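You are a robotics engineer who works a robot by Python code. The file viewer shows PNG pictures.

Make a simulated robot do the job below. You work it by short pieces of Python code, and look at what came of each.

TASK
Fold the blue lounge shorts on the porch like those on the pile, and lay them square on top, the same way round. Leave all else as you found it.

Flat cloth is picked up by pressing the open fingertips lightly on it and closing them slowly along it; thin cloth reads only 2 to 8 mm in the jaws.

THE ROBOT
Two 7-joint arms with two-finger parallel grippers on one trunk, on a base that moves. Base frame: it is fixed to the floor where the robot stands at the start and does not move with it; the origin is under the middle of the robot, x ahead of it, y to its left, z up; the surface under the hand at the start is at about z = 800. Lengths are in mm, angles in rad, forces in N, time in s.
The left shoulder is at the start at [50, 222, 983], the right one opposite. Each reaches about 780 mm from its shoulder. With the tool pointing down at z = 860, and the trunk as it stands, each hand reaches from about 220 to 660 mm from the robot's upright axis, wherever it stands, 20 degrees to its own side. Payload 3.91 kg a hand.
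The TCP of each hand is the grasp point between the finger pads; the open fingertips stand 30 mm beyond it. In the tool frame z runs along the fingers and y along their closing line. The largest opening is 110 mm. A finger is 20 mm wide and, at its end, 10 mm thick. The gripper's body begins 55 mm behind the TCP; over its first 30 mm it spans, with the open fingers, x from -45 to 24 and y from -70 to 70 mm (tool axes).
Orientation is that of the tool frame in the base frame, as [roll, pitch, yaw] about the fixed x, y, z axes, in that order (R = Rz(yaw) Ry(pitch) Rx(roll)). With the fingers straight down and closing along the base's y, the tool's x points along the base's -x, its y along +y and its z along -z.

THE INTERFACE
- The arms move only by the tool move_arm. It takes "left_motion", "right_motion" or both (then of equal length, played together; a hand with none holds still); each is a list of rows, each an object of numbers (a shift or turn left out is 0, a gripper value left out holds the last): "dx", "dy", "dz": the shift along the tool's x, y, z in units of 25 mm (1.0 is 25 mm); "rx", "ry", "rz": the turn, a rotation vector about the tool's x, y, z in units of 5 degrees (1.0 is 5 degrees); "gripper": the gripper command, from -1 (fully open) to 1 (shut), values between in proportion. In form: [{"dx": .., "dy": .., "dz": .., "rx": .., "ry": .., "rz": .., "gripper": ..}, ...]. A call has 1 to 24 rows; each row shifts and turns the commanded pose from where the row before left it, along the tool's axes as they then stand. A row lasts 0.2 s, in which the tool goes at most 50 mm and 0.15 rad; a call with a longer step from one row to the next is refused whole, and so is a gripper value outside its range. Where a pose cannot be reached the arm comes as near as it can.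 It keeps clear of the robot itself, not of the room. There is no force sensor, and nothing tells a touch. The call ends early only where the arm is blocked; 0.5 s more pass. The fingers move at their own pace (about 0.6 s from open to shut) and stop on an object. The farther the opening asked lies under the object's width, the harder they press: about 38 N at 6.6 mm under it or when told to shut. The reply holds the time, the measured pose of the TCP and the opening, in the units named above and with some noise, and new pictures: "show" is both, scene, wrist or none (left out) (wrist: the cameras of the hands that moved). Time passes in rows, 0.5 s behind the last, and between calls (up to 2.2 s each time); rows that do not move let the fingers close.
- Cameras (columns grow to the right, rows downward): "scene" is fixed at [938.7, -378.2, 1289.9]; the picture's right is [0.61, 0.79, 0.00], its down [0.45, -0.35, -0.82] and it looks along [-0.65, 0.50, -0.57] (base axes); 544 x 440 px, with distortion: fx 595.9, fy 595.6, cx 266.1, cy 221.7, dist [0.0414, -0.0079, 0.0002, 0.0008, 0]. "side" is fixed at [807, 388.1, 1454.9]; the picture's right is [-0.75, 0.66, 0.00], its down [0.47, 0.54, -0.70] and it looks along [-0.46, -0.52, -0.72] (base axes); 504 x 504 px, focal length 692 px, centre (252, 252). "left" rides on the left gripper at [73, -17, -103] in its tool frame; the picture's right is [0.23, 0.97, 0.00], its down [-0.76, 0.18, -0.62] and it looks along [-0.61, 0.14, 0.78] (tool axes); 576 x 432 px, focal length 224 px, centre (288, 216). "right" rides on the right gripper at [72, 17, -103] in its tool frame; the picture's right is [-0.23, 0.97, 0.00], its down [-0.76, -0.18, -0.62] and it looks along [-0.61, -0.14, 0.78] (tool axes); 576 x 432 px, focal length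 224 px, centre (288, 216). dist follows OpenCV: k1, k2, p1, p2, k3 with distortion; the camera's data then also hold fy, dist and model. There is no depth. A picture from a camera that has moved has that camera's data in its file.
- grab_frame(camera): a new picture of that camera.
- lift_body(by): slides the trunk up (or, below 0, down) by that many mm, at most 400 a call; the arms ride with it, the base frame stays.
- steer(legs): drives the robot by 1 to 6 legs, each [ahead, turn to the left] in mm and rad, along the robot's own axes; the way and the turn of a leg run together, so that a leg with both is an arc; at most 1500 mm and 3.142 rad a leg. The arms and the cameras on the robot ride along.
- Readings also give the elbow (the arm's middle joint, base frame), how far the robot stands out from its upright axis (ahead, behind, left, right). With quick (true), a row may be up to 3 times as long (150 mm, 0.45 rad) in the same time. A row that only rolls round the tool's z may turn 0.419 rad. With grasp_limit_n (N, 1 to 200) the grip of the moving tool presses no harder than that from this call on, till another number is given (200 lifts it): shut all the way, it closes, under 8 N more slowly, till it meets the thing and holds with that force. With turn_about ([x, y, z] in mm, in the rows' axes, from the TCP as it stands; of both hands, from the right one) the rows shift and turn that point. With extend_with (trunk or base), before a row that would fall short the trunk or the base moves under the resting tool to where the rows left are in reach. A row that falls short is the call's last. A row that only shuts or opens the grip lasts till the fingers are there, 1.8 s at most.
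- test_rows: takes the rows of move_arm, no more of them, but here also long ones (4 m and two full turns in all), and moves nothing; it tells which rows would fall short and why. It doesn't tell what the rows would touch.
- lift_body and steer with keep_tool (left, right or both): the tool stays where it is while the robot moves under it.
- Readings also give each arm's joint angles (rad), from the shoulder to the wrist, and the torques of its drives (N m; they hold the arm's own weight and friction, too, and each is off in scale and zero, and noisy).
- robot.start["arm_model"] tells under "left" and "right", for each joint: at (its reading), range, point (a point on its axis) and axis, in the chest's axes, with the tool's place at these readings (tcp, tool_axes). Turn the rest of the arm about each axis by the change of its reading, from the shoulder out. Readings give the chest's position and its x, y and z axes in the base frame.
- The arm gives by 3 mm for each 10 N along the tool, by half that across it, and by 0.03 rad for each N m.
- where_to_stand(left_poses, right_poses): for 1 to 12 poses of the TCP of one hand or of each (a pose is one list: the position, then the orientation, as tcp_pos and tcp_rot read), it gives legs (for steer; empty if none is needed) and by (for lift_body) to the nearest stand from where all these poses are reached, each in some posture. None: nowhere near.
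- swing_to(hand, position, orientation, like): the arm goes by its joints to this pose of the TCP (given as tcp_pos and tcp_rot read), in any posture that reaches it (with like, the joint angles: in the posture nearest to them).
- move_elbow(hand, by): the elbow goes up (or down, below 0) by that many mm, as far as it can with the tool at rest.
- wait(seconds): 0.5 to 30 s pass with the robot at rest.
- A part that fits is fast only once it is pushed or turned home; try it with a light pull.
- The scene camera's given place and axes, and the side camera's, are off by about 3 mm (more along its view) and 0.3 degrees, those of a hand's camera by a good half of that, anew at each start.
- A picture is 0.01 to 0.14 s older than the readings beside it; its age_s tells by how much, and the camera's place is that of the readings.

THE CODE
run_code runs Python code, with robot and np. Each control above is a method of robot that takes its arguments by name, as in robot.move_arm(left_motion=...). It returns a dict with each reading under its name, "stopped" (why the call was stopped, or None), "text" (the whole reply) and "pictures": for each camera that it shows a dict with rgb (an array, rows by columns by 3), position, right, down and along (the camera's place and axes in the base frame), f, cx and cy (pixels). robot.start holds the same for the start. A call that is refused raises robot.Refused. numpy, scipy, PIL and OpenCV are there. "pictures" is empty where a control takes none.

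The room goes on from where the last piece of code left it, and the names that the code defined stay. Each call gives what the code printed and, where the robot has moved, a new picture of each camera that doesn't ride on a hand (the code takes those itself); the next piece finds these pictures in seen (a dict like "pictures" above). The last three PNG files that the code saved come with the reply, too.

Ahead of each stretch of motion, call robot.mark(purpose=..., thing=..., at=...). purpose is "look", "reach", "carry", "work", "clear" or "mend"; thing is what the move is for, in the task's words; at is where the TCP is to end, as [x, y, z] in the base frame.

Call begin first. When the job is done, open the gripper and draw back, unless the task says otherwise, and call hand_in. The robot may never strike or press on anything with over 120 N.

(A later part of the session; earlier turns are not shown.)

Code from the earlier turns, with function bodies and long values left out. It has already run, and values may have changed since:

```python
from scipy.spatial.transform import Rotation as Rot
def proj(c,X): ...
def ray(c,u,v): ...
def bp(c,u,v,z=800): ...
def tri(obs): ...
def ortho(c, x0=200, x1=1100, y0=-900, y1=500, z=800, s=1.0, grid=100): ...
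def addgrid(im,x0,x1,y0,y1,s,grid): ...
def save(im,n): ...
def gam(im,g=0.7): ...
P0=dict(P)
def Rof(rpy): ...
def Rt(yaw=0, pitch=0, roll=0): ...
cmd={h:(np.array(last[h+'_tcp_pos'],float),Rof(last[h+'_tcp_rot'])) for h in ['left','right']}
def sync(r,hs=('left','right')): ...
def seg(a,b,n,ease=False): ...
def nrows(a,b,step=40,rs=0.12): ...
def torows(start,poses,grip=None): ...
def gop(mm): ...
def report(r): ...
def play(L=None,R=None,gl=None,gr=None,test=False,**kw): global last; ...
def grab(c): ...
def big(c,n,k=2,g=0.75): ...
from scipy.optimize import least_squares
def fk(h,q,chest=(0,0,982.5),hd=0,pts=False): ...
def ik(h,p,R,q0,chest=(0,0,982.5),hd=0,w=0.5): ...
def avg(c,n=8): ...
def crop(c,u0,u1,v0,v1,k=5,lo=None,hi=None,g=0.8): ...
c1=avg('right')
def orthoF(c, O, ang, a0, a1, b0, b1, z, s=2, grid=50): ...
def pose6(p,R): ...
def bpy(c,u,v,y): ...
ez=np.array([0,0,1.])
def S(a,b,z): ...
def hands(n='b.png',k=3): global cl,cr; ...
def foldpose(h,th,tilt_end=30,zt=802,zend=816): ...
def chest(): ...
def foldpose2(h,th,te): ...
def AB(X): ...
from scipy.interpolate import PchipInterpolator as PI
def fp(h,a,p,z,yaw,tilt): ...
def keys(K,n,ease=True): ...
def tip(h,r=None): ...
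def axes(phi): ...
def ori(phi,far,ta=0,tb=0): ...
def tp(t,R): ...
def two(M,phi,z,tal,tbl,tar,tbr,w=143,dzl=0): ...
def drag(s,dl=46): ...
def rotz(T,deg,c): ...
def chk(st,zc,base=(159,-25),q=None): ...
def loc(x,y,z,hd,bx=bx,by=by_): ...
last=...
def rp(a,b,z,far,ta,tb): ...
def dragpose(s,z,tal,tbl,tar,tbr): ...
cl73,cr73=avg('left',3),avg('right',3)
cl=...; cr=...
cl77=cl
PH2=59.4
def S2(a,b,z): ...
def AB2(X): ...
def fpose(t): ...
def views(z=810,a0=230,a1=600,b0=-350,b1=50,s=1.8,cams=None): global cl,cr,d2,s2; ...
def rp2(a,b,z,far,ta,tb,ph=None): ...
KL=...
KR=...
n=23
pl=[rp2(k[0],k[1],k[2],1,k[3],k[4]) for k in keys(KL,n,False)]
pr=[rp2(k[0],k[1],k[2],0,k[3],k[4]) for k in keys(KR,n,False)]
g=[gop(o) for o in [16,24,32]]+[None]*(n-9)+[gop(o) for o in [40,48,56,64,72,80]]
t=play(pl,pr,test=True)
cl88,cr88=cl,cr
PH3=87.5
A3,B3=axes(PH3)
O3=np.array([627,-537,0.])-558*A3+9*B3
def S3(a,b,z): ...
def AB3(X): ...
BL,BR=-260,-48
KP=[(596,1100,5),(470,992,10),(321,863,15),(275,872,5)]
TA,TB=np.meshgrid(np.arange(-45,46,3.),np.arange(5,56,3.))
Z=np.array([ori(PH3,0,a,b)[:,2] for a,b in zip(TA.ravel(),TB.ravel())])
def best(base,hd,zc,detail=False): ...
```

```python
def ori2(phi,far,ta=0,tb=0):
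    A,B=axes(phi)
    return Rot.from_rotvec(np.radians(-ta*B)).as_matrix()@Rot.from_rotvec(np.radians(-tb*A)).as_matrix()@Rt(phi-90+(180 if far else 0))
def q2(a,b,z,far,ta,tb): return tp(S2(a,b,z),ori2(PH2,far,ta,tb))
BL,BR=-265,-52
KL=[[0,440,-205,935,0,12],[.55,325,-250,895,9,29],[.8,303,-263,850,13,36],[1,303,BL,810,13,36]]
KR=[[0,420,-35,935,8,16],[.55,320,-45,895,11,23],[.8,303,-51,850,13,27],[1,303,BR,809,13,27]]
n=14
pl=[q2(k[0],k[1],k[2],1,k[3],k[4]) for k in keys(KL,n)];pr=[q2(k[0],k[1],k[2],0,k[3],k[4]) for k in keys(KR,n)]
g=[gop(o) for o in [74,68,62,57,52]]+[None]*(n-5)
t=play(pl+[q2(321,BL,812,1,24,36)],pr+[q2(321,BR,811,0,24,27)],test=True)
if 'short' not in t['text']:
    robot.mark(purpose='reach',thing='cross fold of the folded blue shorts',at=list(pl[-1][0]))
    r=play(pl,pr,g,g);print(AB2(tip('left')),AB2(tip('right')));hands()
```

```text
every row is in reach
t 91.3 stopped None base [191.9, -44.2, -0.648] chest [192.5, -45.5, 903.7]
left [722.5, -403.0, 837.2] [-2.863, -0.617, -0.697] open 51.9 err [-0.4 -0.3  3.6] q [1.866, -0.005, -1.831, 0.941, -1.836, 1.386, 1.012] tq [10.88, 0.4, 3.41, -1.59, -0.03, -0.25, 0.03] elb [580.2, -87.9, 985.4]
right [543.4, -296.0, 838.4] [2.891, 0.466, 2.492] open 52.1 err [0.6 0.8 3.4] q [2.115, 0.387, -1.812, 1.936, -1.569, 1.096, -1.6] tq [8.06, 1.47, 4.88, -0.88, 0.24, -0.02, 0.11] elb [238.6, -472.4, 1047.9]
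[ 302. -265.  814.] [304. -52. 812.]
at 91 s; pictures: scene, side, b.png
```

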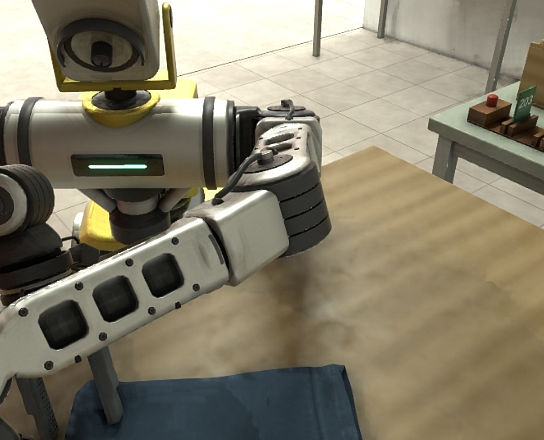

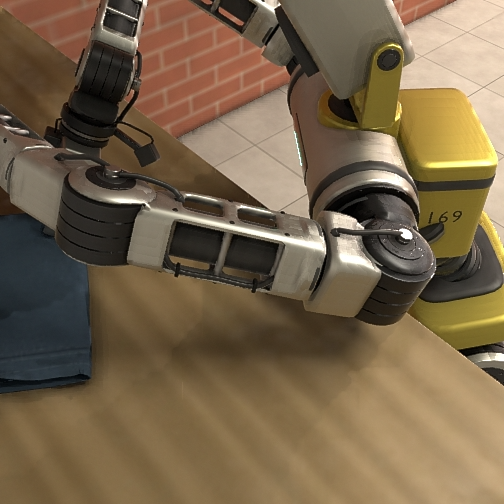

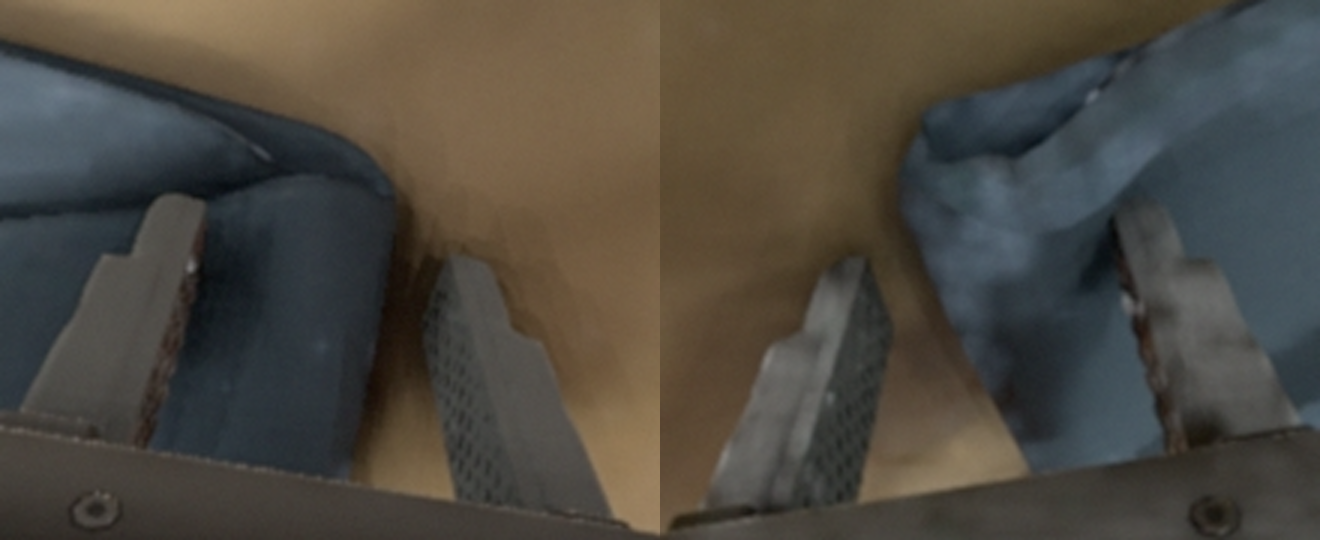

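```python
n=8
ops=np.linspace(52,0,n+1)[1:];f=np.arange(1,n+1)/n
def cl_(o,b,far,tb,z0):
    g_=max(o,12);ta=13+11*(52-g_)/40
    return q2(328.3-g_/2*np.cos(np.radians(ta)),b,z0-g_/2*np.sin(np.radians(ta)),far,ta,tb)
pl=[cl_(o,BL,1,36,815.5) for o in ops];pr=[cl_(o,BR,0,27,814.5) for o in ops]
g=[gop(o) for o in ops]
r=play(pl+pl[-1:],pr+pr[-1:],g+[1],g+[1]);print(AB2(tip('left')),AB2(tip('right')))
hands();save(gam(np.hstack([cl['rgb'],cr['rgb']])),'a.png')
```

```text
t 98.3 stopped None base [191.9, -44.2, -0.648] chest [192.6, -45.8, 903.5]
left [731.1, -391.0, 837.7] [-2.641, -0.574, -0.819] open 8.6 err [ 0.3 -1.6  2.5] q [1.874, -0.058, -1.897, 0.887, -1.862, 1.473, 0.92] tq [11.21, 2.8, 2.61, -2.54, -0.21, 0.12, -0.01] elb [571.5, -100.8, 987.0]
right [550.2, -285.4, 837.1] [2.677, 0.434, 2.4] open 12.7 err [-0.2 -1.5  0.6] q [2.063, 0.449, -1.796, 1.974, -1.621, 0.944, -1.524] tq [9.85, 0.45, 7.07, -0.7, 0.25, -0.44, -0.02] elb [230.2, -489.9, 1033.1]
[ 322. -266.  816.] [321. -53. 813.]
at 98 s; pictures: scene, side, b.png, a.png
```

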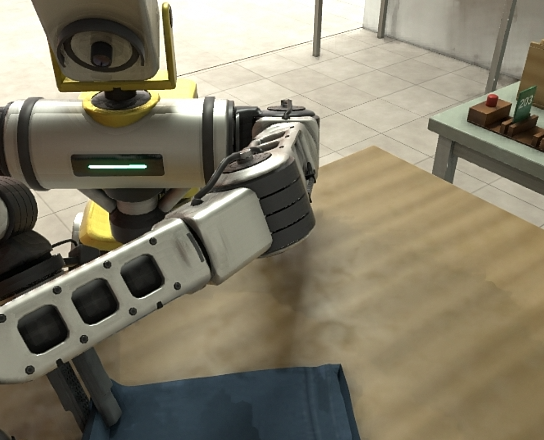

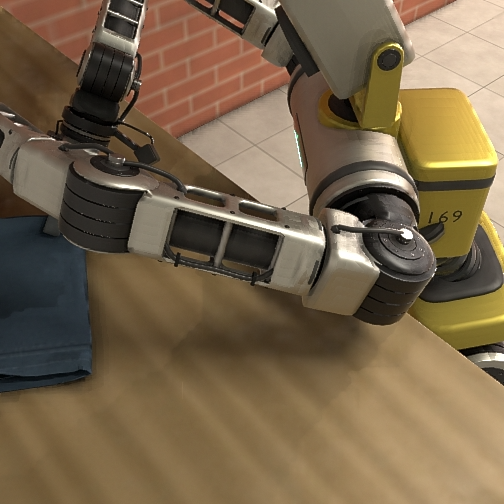

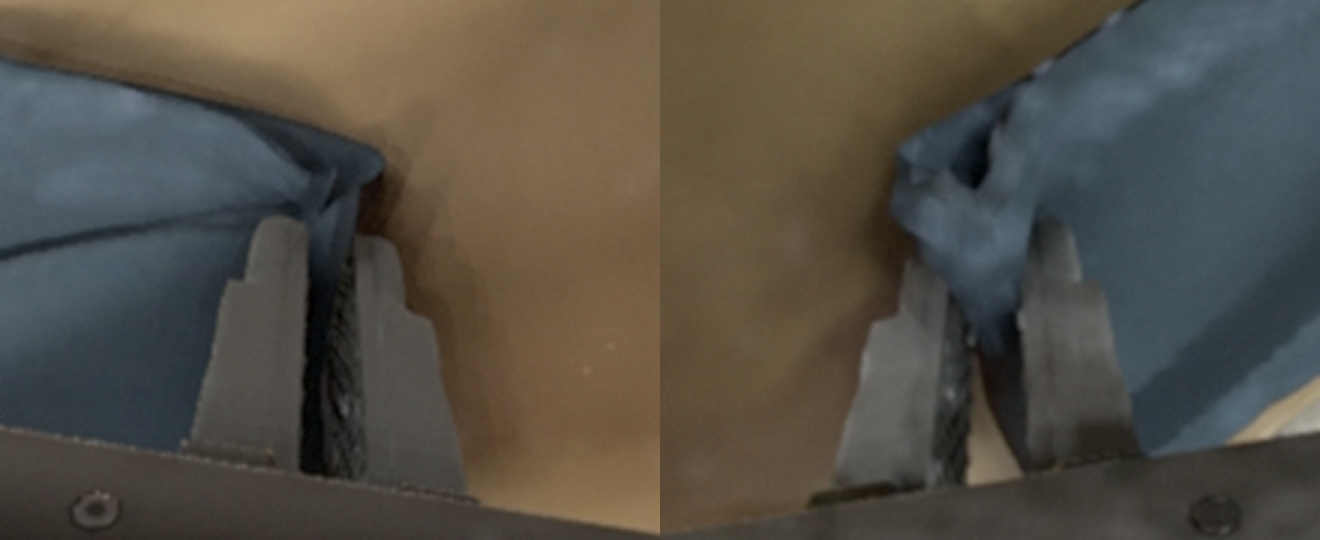

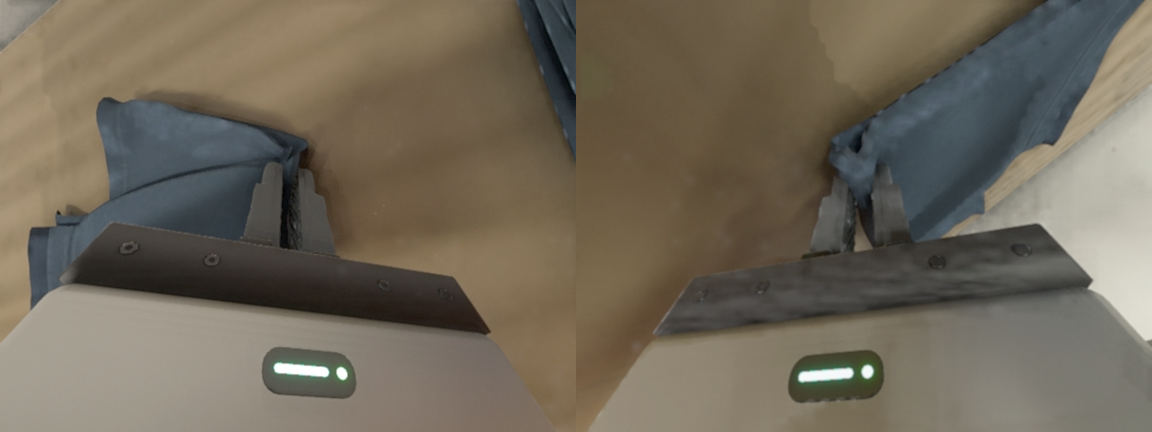

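```python
def q3(a,b,z,far,ta,tb): return tp(S3(a,b,z),ori2(PH3,far,ta,tb))
def both3(a,z,tal,tbl,tar,tbr): return q3(a,BL,z,1,tal,tbl),q3(a,BR,z,0,tar,tbr)
for base,H_ in [((203,-525),-27),((203,-560),-22),((203,-590),-20)]:
    print(base)
    st=[both3(592,1110,0,42,46,30),both3(470,992,2,38,28,28),both3(321,866,-8,43,15,28),both3(275,872,-22,45,8,28)]
    chk([(H_,s_) for s_ in st],903,base)
```

```text
(203, -525)
-27 ['[ 2.34  0.43 -1.7   0.75 -1.72  1.65  0.63] e0', '[ 2.22 -0.13 -1.22  0.92 -1.11  1.2  -2.05] e0'] gap 220
-27 ['[ 2.13  0.26 -1.73  0.81 -1.73  1.57  0.9 ] e0', '[ 2.08  0.17 -1.38  1.31 -1.2   1.27 -2.18] e0'] gap 197
-27 ['[ 1.87 -0.02 -1.78  0.67 -1.85  1.25  1.23] e0', '[ 1.92  0.5  -1.55  1.58 -1.38  1.22 -2.39] e0'] gap 183
-27 ['[ 1.84 -0.05 -1.74  0.65 -1.89  1.08  1.41] e0', '[ 1.96  0.54 -1.58  1.54 -1.42  1.29 -2.49] e0'] gap 188
(203, -560)
-22 ['[ 2.32  0.38 -1.67  0.69 -1.69  1.62  0.56] e0', '[ 2.24 -0.11 -1.26  0.97 -1.15  1.17 -1.95] e0'] gap 215
-22 ['[ 2.13  0.23 -1.71  0.81 -1.71  1.54  0.85] e0', '[ 2.12  0.21 -1.41  1.38 -1.23  1.25 -2.05] e0'] gap 195
-22 ['[ 1.88 -0.03 -1.76  0.73 -1.85  1.23  1.22] e0', '[ 1.97  0.56 -1.59  1.69 -1.41  1.2  -2.24] e0'] gap 182
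-22 ['[ 1.85 -0.05 -1.72  0.72 -1.89  1.07  1.41] e0', '[ 2.01  0.6  -1.62  1.67 -1.43  1.28 -2.34] e0'] gap 188
(203, -590)
-20 ['[ 2.32  0.41 -1.66  0.7  -1.68  1.61  0.51] e0', '[ 2.27 -0.15 -1.27  0.93 -1.17  1.16 -1.9 ] e0'] gap 212
-20 ['[ 2.13  0.28 -1.7   0.88 -1.7   1.53  0.84] e0', '[ 2.14  0.17 -1.43  1.39 -1.24  1.23 -1.98] e0'] gap 194
-20 ['[ 1.89  0.04 -1.75  0.86 -1.86  1.23  1.25] e0', '[ 2.    0.54 -1.62  1.74 -1.42  1.19 -2.14] e0'] gap 183
-20 ['[ 1.86  0.02 -1.71  0.86 -1.92  1.07  1.44] e0', '[ 2.04  0.59 -1.64  1.72 -1.44  1.28 -2.25] e0'] gap 188
at 98 s; pictures: none, as the robot has not moved
```

```python
GOAL=(203,-570,np.radians(-22))
bx,by_,bh=last['robot x, y, heading']
def xfer(T,frm,to):
    Z=Rot.from_euler('z',to[2]-frm[2]).as_matrix()
    return Z@(T[0]-[frm[0],frm[1],0])+[to[0],to[1],0],Z@T[1]
CL,CR=[xfer(T,GOAL,(bx,by_,bh)) for T in both3(592,1112,0,42,44,30)]
def tipof(T): return T[0]+30*T[1][:,2]
LS={h:cmd[h] for h in cmd}
def liftpose(h,t):
    a=LS[h];b=CL if h=='left' else CR
    R=a[1]@Rot.from_rotvec(Rot.from_matrix(a[1].T@b[1]).as_rotvec()*t).as_matrix()
    p=tipof(a)+(tipof(b)-tipof(a))*np.array([t**1.35,t**1.35,t])
    return tp(p,R)
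ts=[.015,.05,.1,.16,.22,.28,.34,.39,.42]
ts2=[.45,.5,.57,.64,.71,.78,.85,.91,.96,.99,1]
t=play([liftpose('left',t) for t in ts+ts2],[liftpose('right',t) for t in ts+ts2],test=True)
if 'short' not in t['text']:
    robot.mark(purpose='carry',thing='folded blue shorts onto the pile',at=list(both3(321,866,-8,43,15,28)[0][0]))
    r=play([liftpose('left',t) for t in ts],[liftpose('right',t) for t in ts])
    hands();save(gam(np.hstack([cl['rgb'],cr['rgb']])),'a.png')
```

```text
every row is in reach
t 100.6 stopped None base [191.9, -44.2, -0.648] chest [192.2, -47.4, 903.2]
left [766.0, -318.7, 960.0] [-2.827, -0.657, -0.632] open 7.8 err [-0.4 -0.3 -1.1] q [2.087, 0.209, -1.778, 1.056, -1.784, 1.548, 0.904] tq [13.61, 1.3, 4.36, -2.56, -0.6, -0.12, 0.02] elb [599.0, -21.0, 1047.3]
right [579.0, -233.9, 960.8] [2.517, 0.404, 2.419] open 12.2 err [ 1.1 -0.7  0.3] q [2.15, 0.34, -1.566, 1.721, -1.323, 1.019, -1.707] tq [11.43, 1.59, 7.9, -2.63, 0.08, -0.7, 0.01] elb [242.5, -462.0, 1063.1]
at 101 s; pictures: scene, side, b.png, a.png
```

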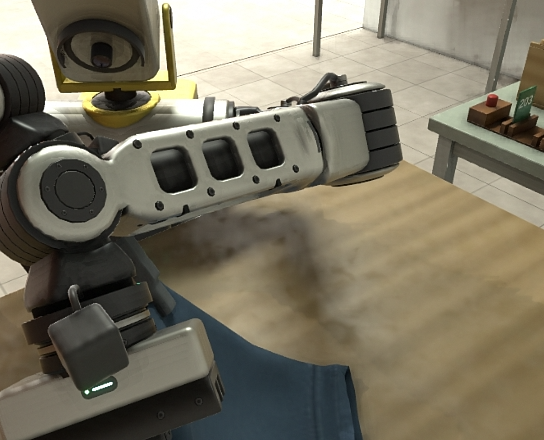

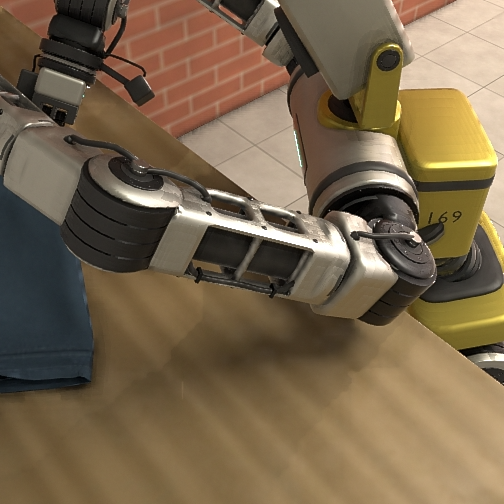

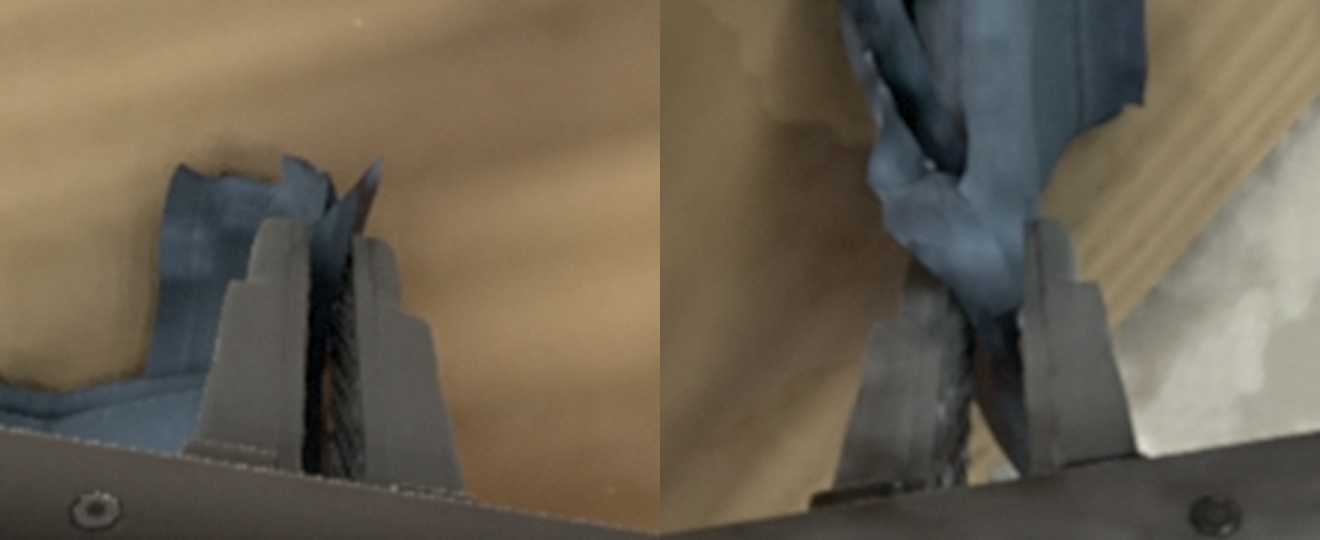

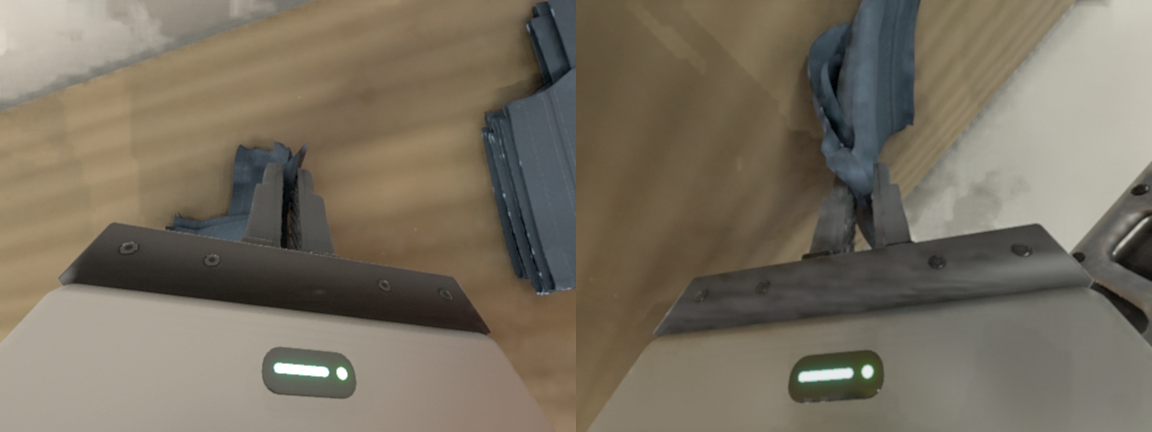

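```python
cl101=avg('left',5)
r=play([liftpose('left',t) for t in ts2],[liftpose('right',t) for t in ts2])
hands();save(gam(np.hstack([cl['rgb'],cr['rgb']])),'a.png')
save(np.hstack([orthoF(cl101,O3,np.radians(PH3),400,620,-350,20,z,s=2.4) for z in [845,837]]),'c.png')
print(r['stands out'])
```

```text
t 103.5 stopped None base [191.9, -44.2, -0.648] chest [192.2, -47.4, 903.2]
left [845.3, -162.6, 1134.2] [-3.139, -0.736, -0.309] open 7.6 err [ 0.3 -0.6 -0.1] q [2.323, 0.415, -1.655, 0.724, -1.71, 1.628, 0.557] tq [11.92, -1.18, 3.1, -0.95, -0.49, -0.77, 0.08] elb [591.5, 59.6, 1095.8]
right [642.7, -116.4, 1128.7] [2.303, 0.371, 2.45] open 12.2 err [ 1.4 -0.1 -2. ] q [2.286, -0.157, -1.29, 0.897, -1.119, 1.189, -1.97] tq [10.74, 6.15, 6.33, -1.52, 0.39, -0.99, 0.05] elb [311.2, -334.7, 1097.9]
[621.0, 293.0, 383.0, 293.0]
at 104 s; pictures: scene, side, b.png, a.png, c.png
```

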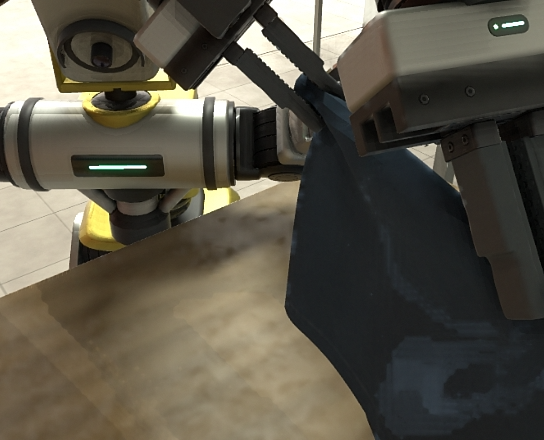

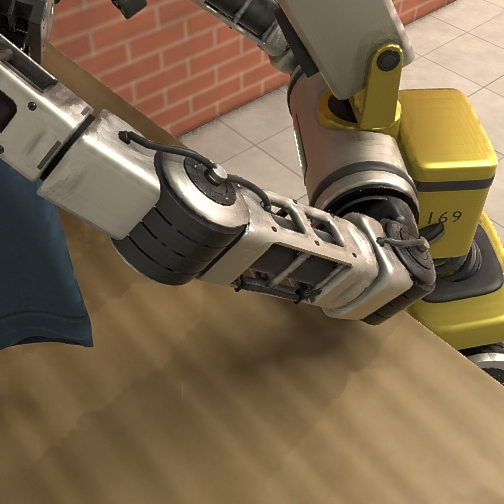

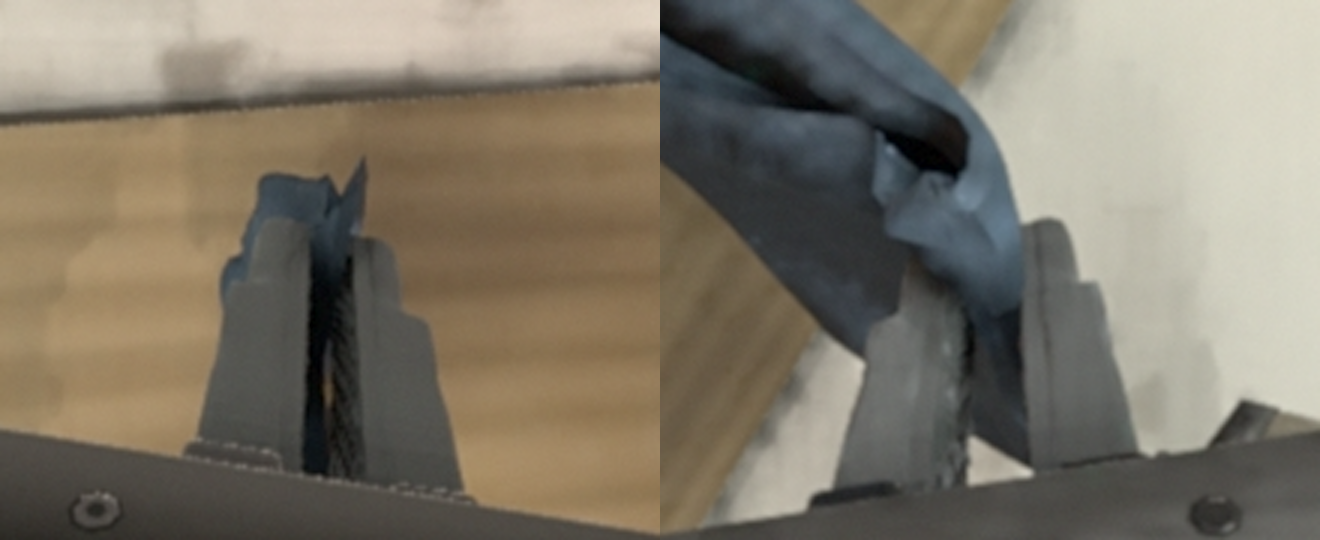

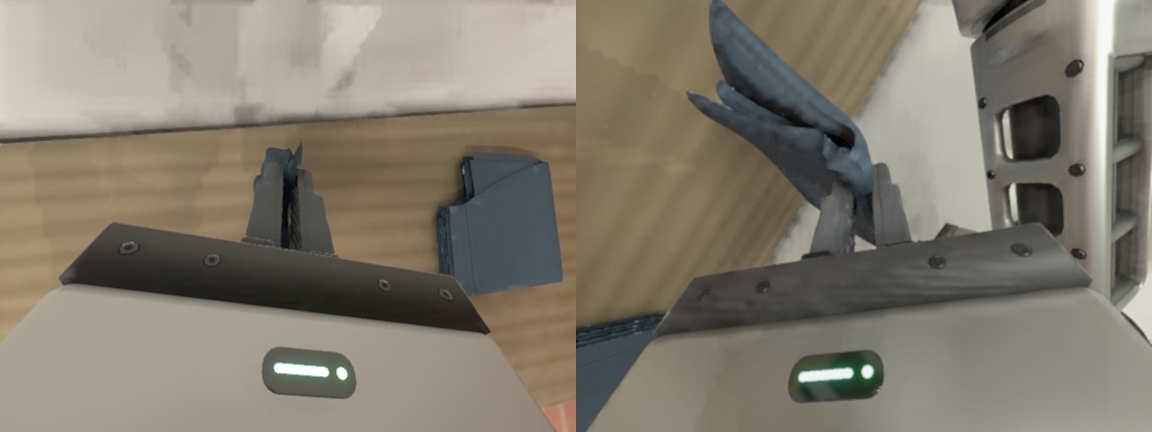

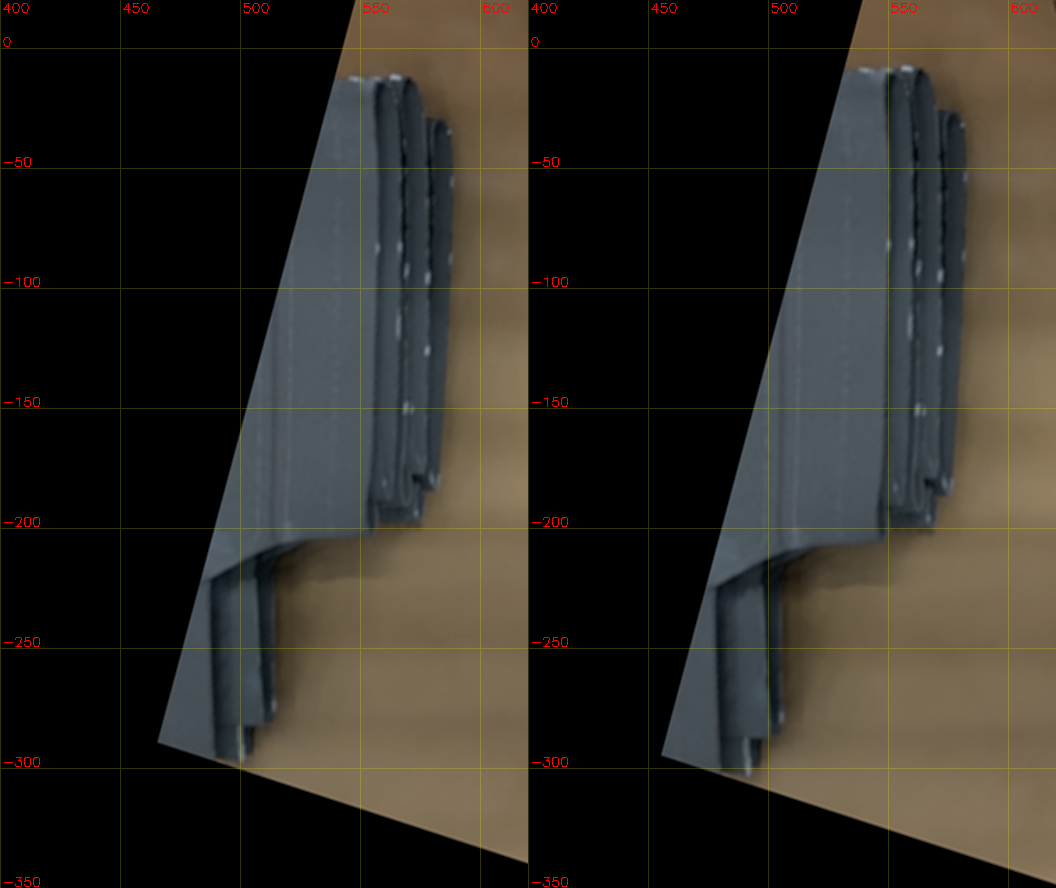

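```python
cl104=avg('left',5);d2=avg('side',3);cr=avg('right',3)
save(orthoF(cl104,O3,np.radians(PH3),250,620,-350,20,845,s=2.4),'c.png')
print('waist corner',tri([(d2,93,346),(cr,139,1)]))
def drive(p,legs,path=False):
    x,y,h=p;out=[]
    for d,t in legs:
        for i in range(20):
            x+=d/20*np.cos(h+t/40);y+=d/20*np.sin(h+t/40);h+=t/20;out.append((x,y,h))
    return np.array(out) if path else np.array([x,y,h])
p0=last['robot x, y, heading']
mk=lambda v:[[45,v[0]],[v[1],0],[70,GOAL[2]-p0[2]-v[0]]]
s=least_squares(lambda v:(drive(p0,mk(v))-GOAL)[:2],[-1,400]);LEGS=[[float(a),float(b)] for a,b in mk(s.x)];print(LEGS)
pa=drive(p0,LEGS,True);print('base x max',pa[:,0].max())
tl=np.array([xfer((tip('left'),np.eye(3)),p0,p)[0] for p in pa]);print('left tip y min',tl[:,1].min(),'x max',tl[:,0].max())
```

```text
waist corner (array([649.9152387 , -35.90927187, 882.90804482]), [array([-0.5,  0. ]), array([-0.3, -0.7])])
[[45.0, -1.0159790465354643], [432.4334687056228, 0.0], [70.0, 1.2800066110967119]]
base x max 209.45807702552938
left tip y min -1151.4718251184759 x max 884.779407180881
at 106 s; pictures: c.png
```

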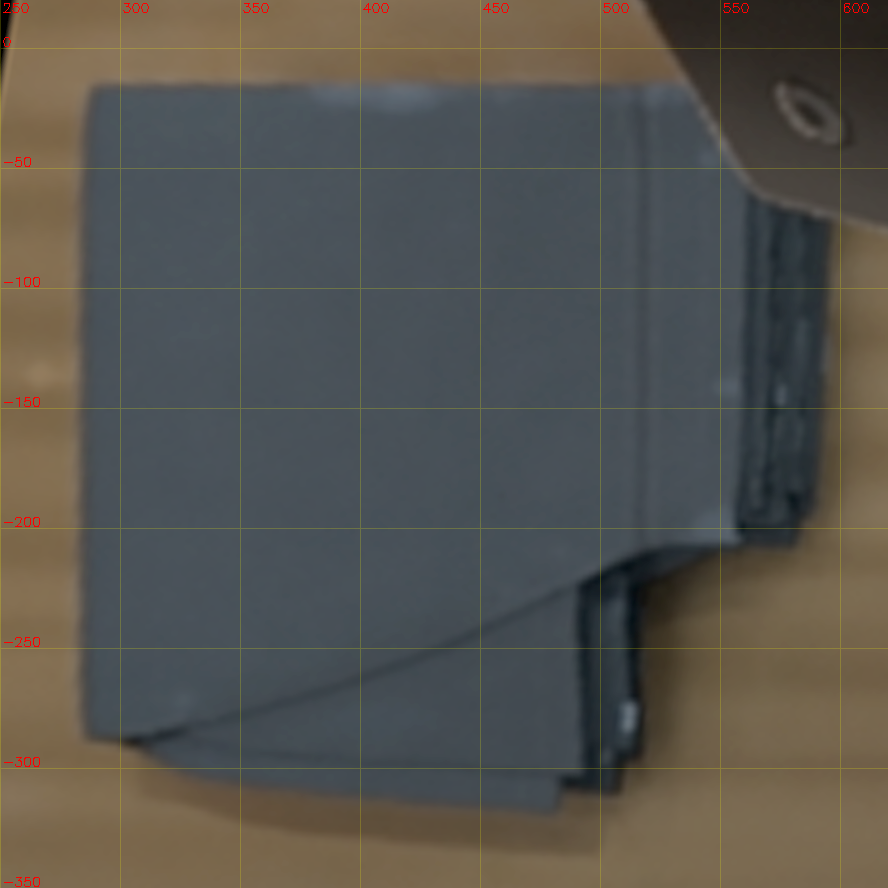

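```python
r=robot.steer(legs=LEGS);last=r;sync(r);report(r)
if r['stopped']: print(r['text'])
cl=avg('left',3);cr=avg('right',3)
save(gam(np.hstack([cl['rgb'],cr['rgb']])),'a.png')
save(orthoF(cl,O3,np.radians(PH3),250,620,-350,20,845,s=2.4),'c.png')
print(AB3(tip('left')),AB3(tip('right')))
```

```text
t 114.1 stopped None base [206.2, -573.9, -0.372] chest [208.2, -571.7, 902.8]
left [867.2, -508.9, 1132.8] [-3.141, -0.736, -0.036] open 7.3 err [0. 0. 0.] q [2.323, 0.417, -1.653, 0.724, -1.712, 1.628, 0.557] tq [11.51, -2.04, 3.06, -1.45, -0.51, -0.8, 0.05] elb [564.9, -364.0, 1092.2]
right [660.1, -520.0, 1130.4] [2.302, 0.365, 2.728] open 6.6 err [0. 0. 0.] q [2.281, -0.159, -1.285, 0.887, -1.115, 1.196, -1.983] tq [10.95, 5.43, 6.24, -1.39, 0.42, -1.03, -0.04] elb [397.9, -814.6, 1098.4]
[ 597. -268. 1111.] [ 595.  -56. 1112.]
at 115 s; pictures: scene, side, a.png, c.png
```

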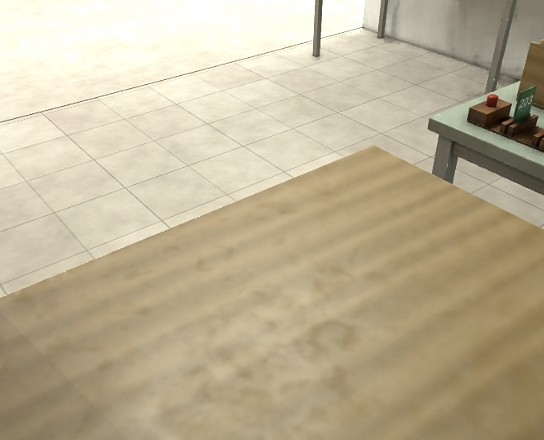

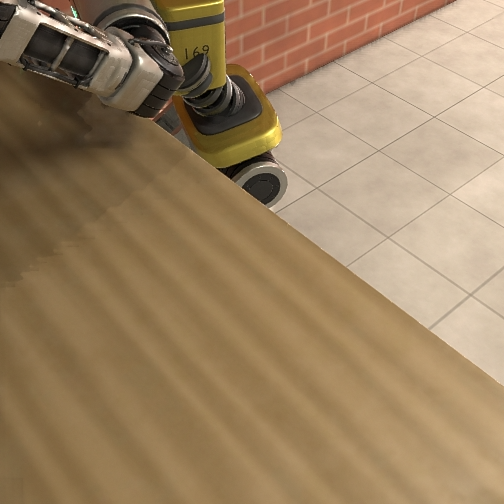

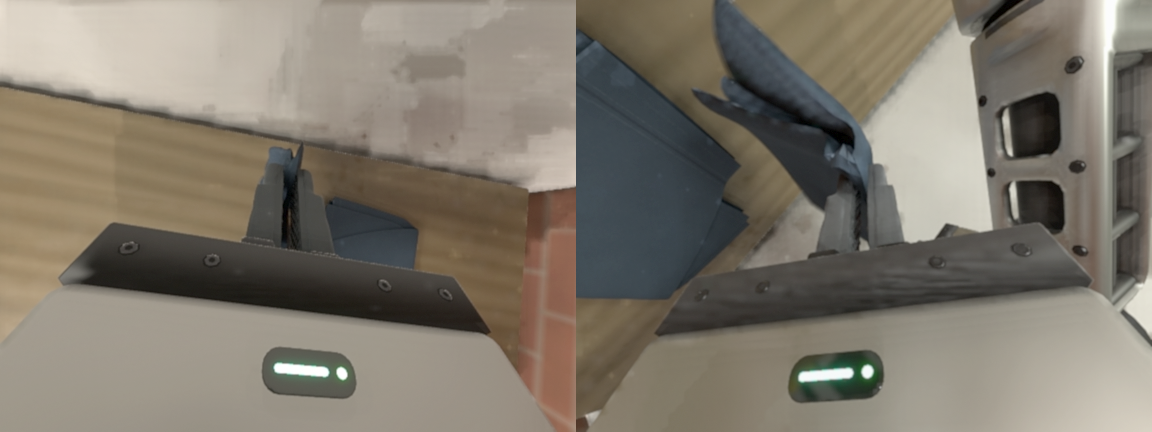

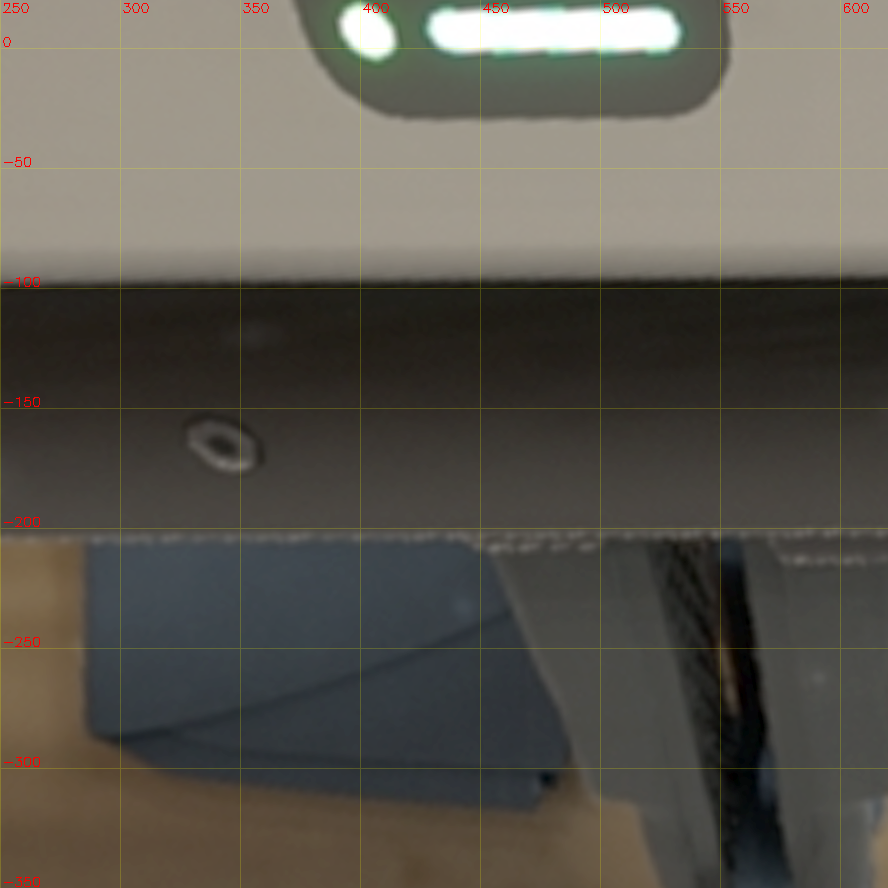

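```python
cr=avg('right',6)
save(crop(cr,90,350,0,260,4,10,170,0.8),'a.png')
save(orthoF(cr,O3,np.radians(PH3),250,620,-350,20,845,s=2.0),'c.png')
```

```text
at 117 s; pictures: a.png, c.png
```

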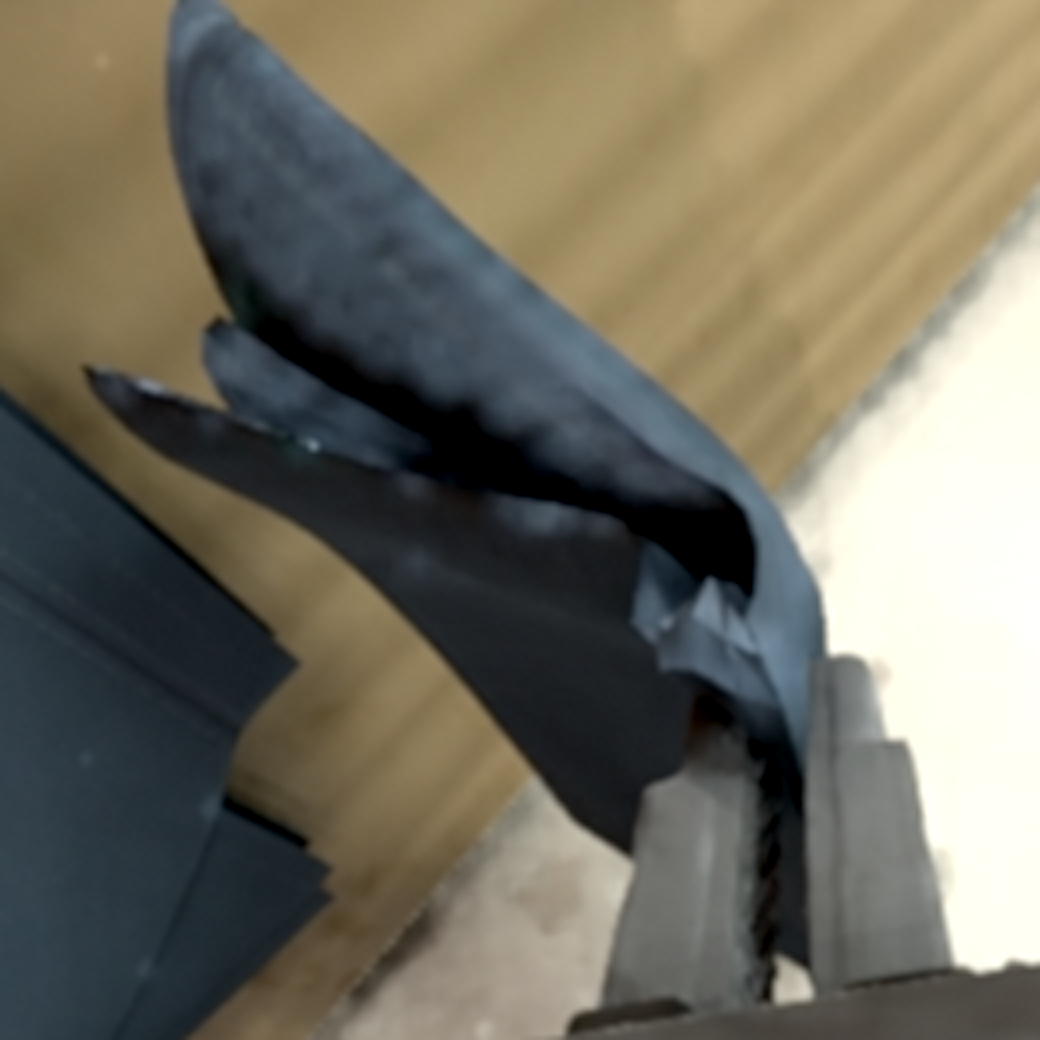

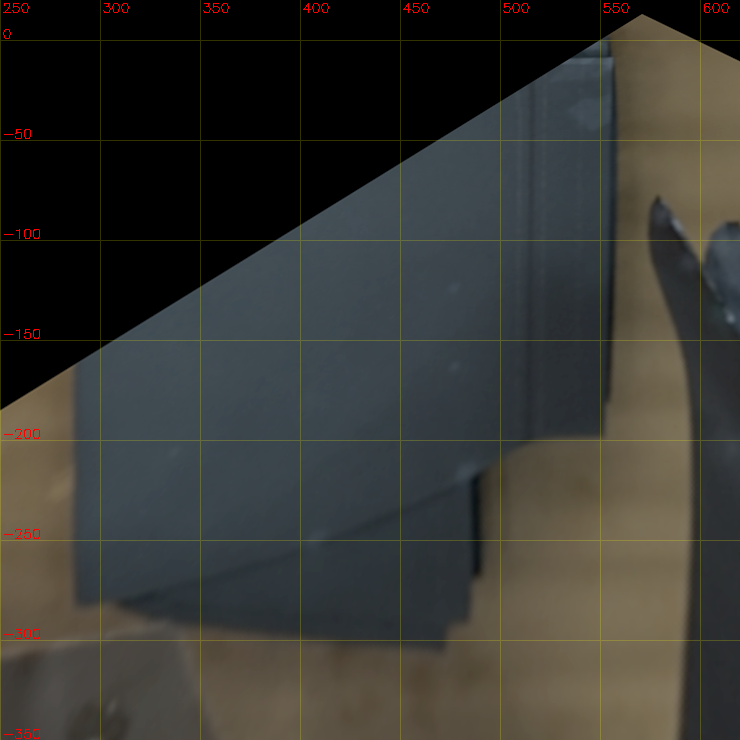

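```python
BL,BR=-267,-54.5
KS=np.array([[0,596,1111,0,42,44,30],[.18,568,1052,2,39,42,29],[.35,528,1002,4,36,36,28],[.58,450,958,2,38,26,28],[1,318,866,-6,42,15,28]],float)
fS=PI(KS[:,0],KS[:,1:],axis=0)
u=np.arange(1,13)/12;u=0.6*u+0.4*(0.5-0.5*np.cos(np.pi*u))
pp=[both3(*fS(t)) for t in .62*u]
rest=[both3(*fS(t)) for t in np.linspace(.66,1,8)]
t=play([p[0] for p in pp+rest],[p[1] for p in pp+rest],test=True)
if 'short' not in t['text']:
    r=play([p[0] for p in pp],[p[1] for p in pp])
    cl=avg('left',3);cr=avg('right',3)
    big(cl,'a.png');big(cr,'b.png');print(AB3(tip('left')),AB3(tip('right')))
```

```text
every row is in reach
t 119.5 stopped None base [206.3, -573.9, -0.372] chest [208.2, -571.6, 903.1]
left [860.1, -668.6, 973.9] [-3.109, -0.668, -0.06] open 7.3 err [-0.7  0.4  0.6] q [2.053, 0.23, -1.696, 0.918, -1.766, 1.501, 0.976] tq [13.79, 1.17, 4.64, -1.57, -0.59, -0.52, 0.12] elb [597.5, -432.6, 1041.6]
right [652.8, -668.6, 974.4] [2.658, 0.443, 2.876] open 6.5 err [0.2 1.8 0.5] q [2.094, 0.295, -1.497, 1.531, -1.271, 1.189, -2.03] tq [11.89, 1.33, 7.55, -2.13, 0.16, -0.37, -0.04] elb [380.4, -950.4, 1052.9]
[ 437. -266.  950.] [439. -55. 950.]
at 120 s; pictures: scene, side, a.png, b.png
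```

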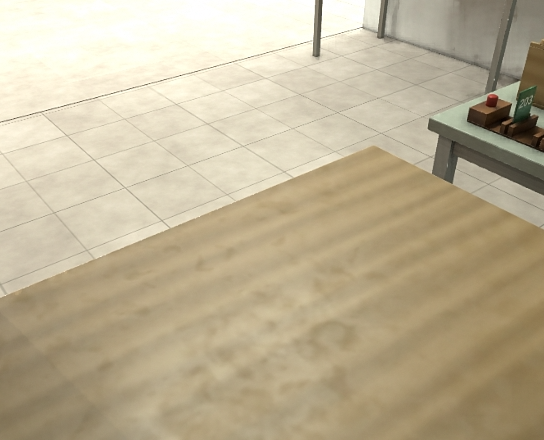

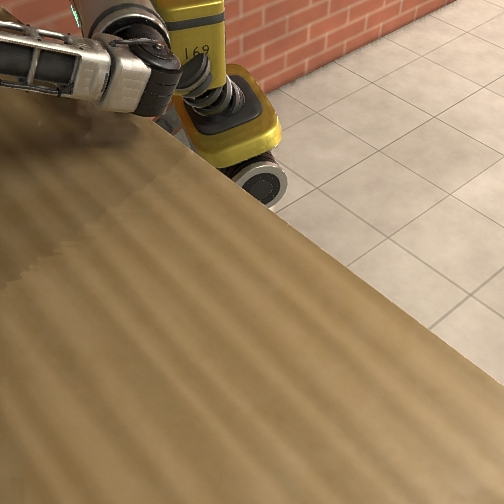

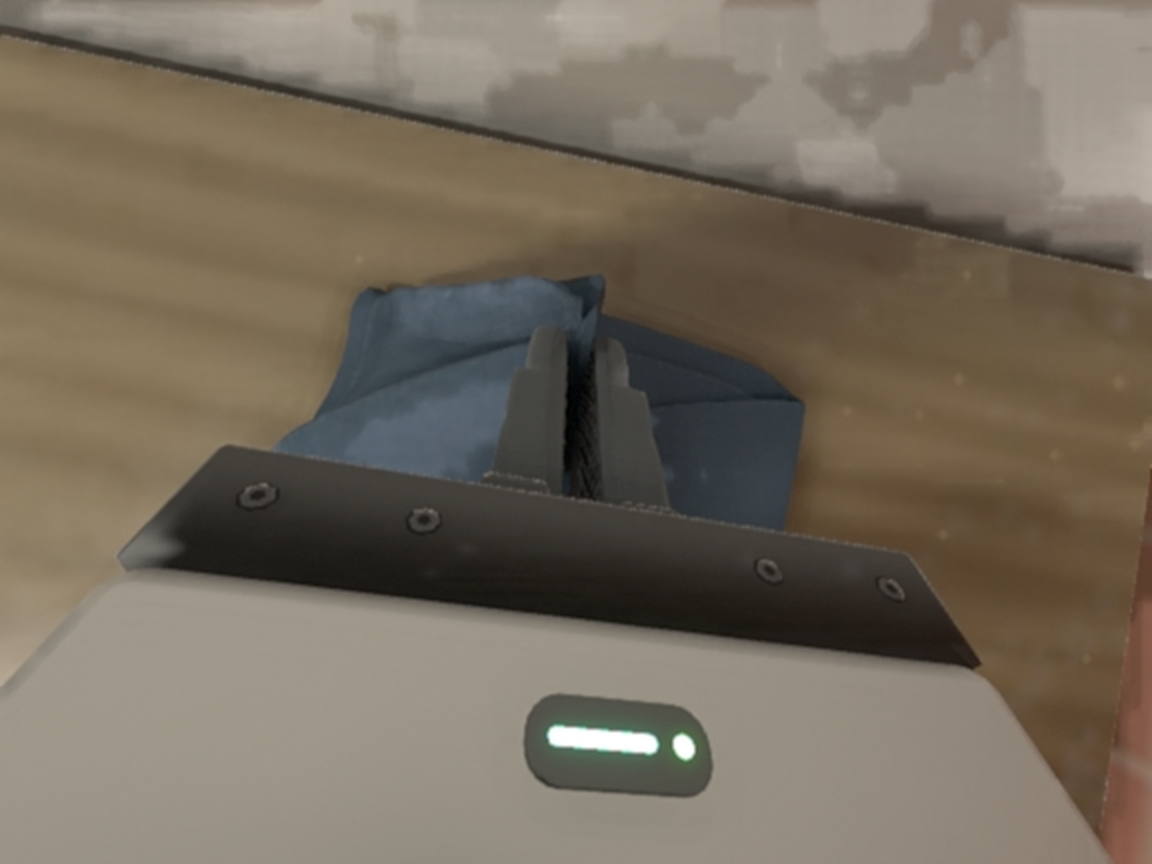

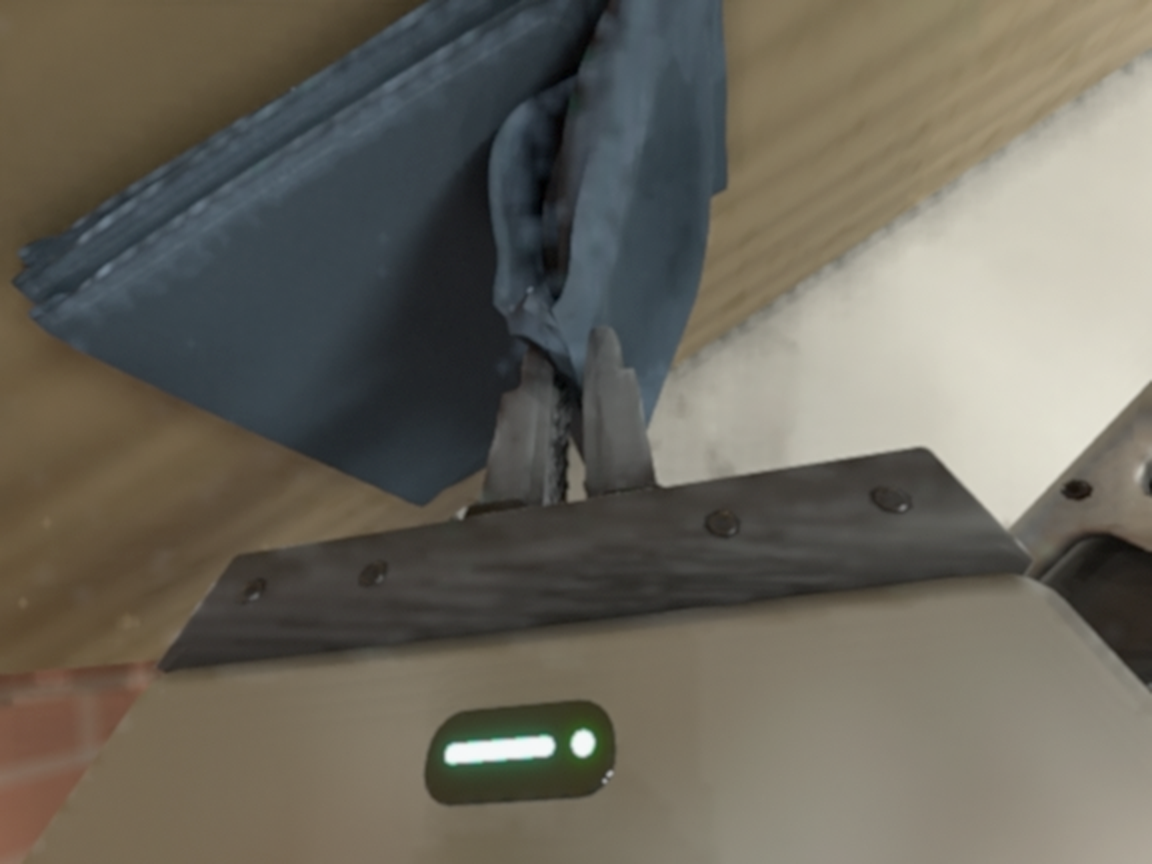

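```python
KS[-1,1]=321;fS=PI(KS[:,0],KS[:,1:],axis=0)
u=np.arange(1,10)/9;u=0.6*u+0.4*(0.5-0.5*np.cos(np.pi*u))
pp=[both3(*fS(t)) for t in .62+.38*u]
r=play([p[0] for p in pp],[p[1] for p in pp])
cl=avg('left',3);cr=avg('right',3)
save(gam(np.hstack([cl['rgb'],cr['rgb']])),'a.png');print(AB3(tip('left')),AB3(tip('right')))
save(np.hstack([orthoF(c,O3,np.radians(PH3),250,620,-350,20,852,s=1.9) for c in [cl,cr]]),'c.png')
```

```text
t 121.8 stopped None base [206.3, -573.8, -0.37] chest [207.1, -570.4, 903.6]
left [855.1, -779.2, 891.3] [3.008, -0.731, 0.05] open 7.6 err [0.6 2.6 3.1] q [1.878, -0.019, -1.726, 0.747, -1.871, 1.285, 1.19] tq [11.83, 0.09, 3.14, -1.13, -0.03, -0.75, 0.15] elb [593.0, -510.9, 989.3]
right [648.5, -778.9, 893.6] [2.833, 0.48, 2.963] open 6.7 err [0.8 3.1 2. ] q [2.002, 0.557, -1.621, 1.721, -1.396, 1.168, -2.203] tq [9.59, 1.77, 4.86, -1.09, 0.01, 1.19, -0.19] elb [346.0, -1015.4, 1012.4]
[ 324. -268.  869.] [325. -55. 868.]
at 122 s; pictures: scene, side, a.png, c.png
```

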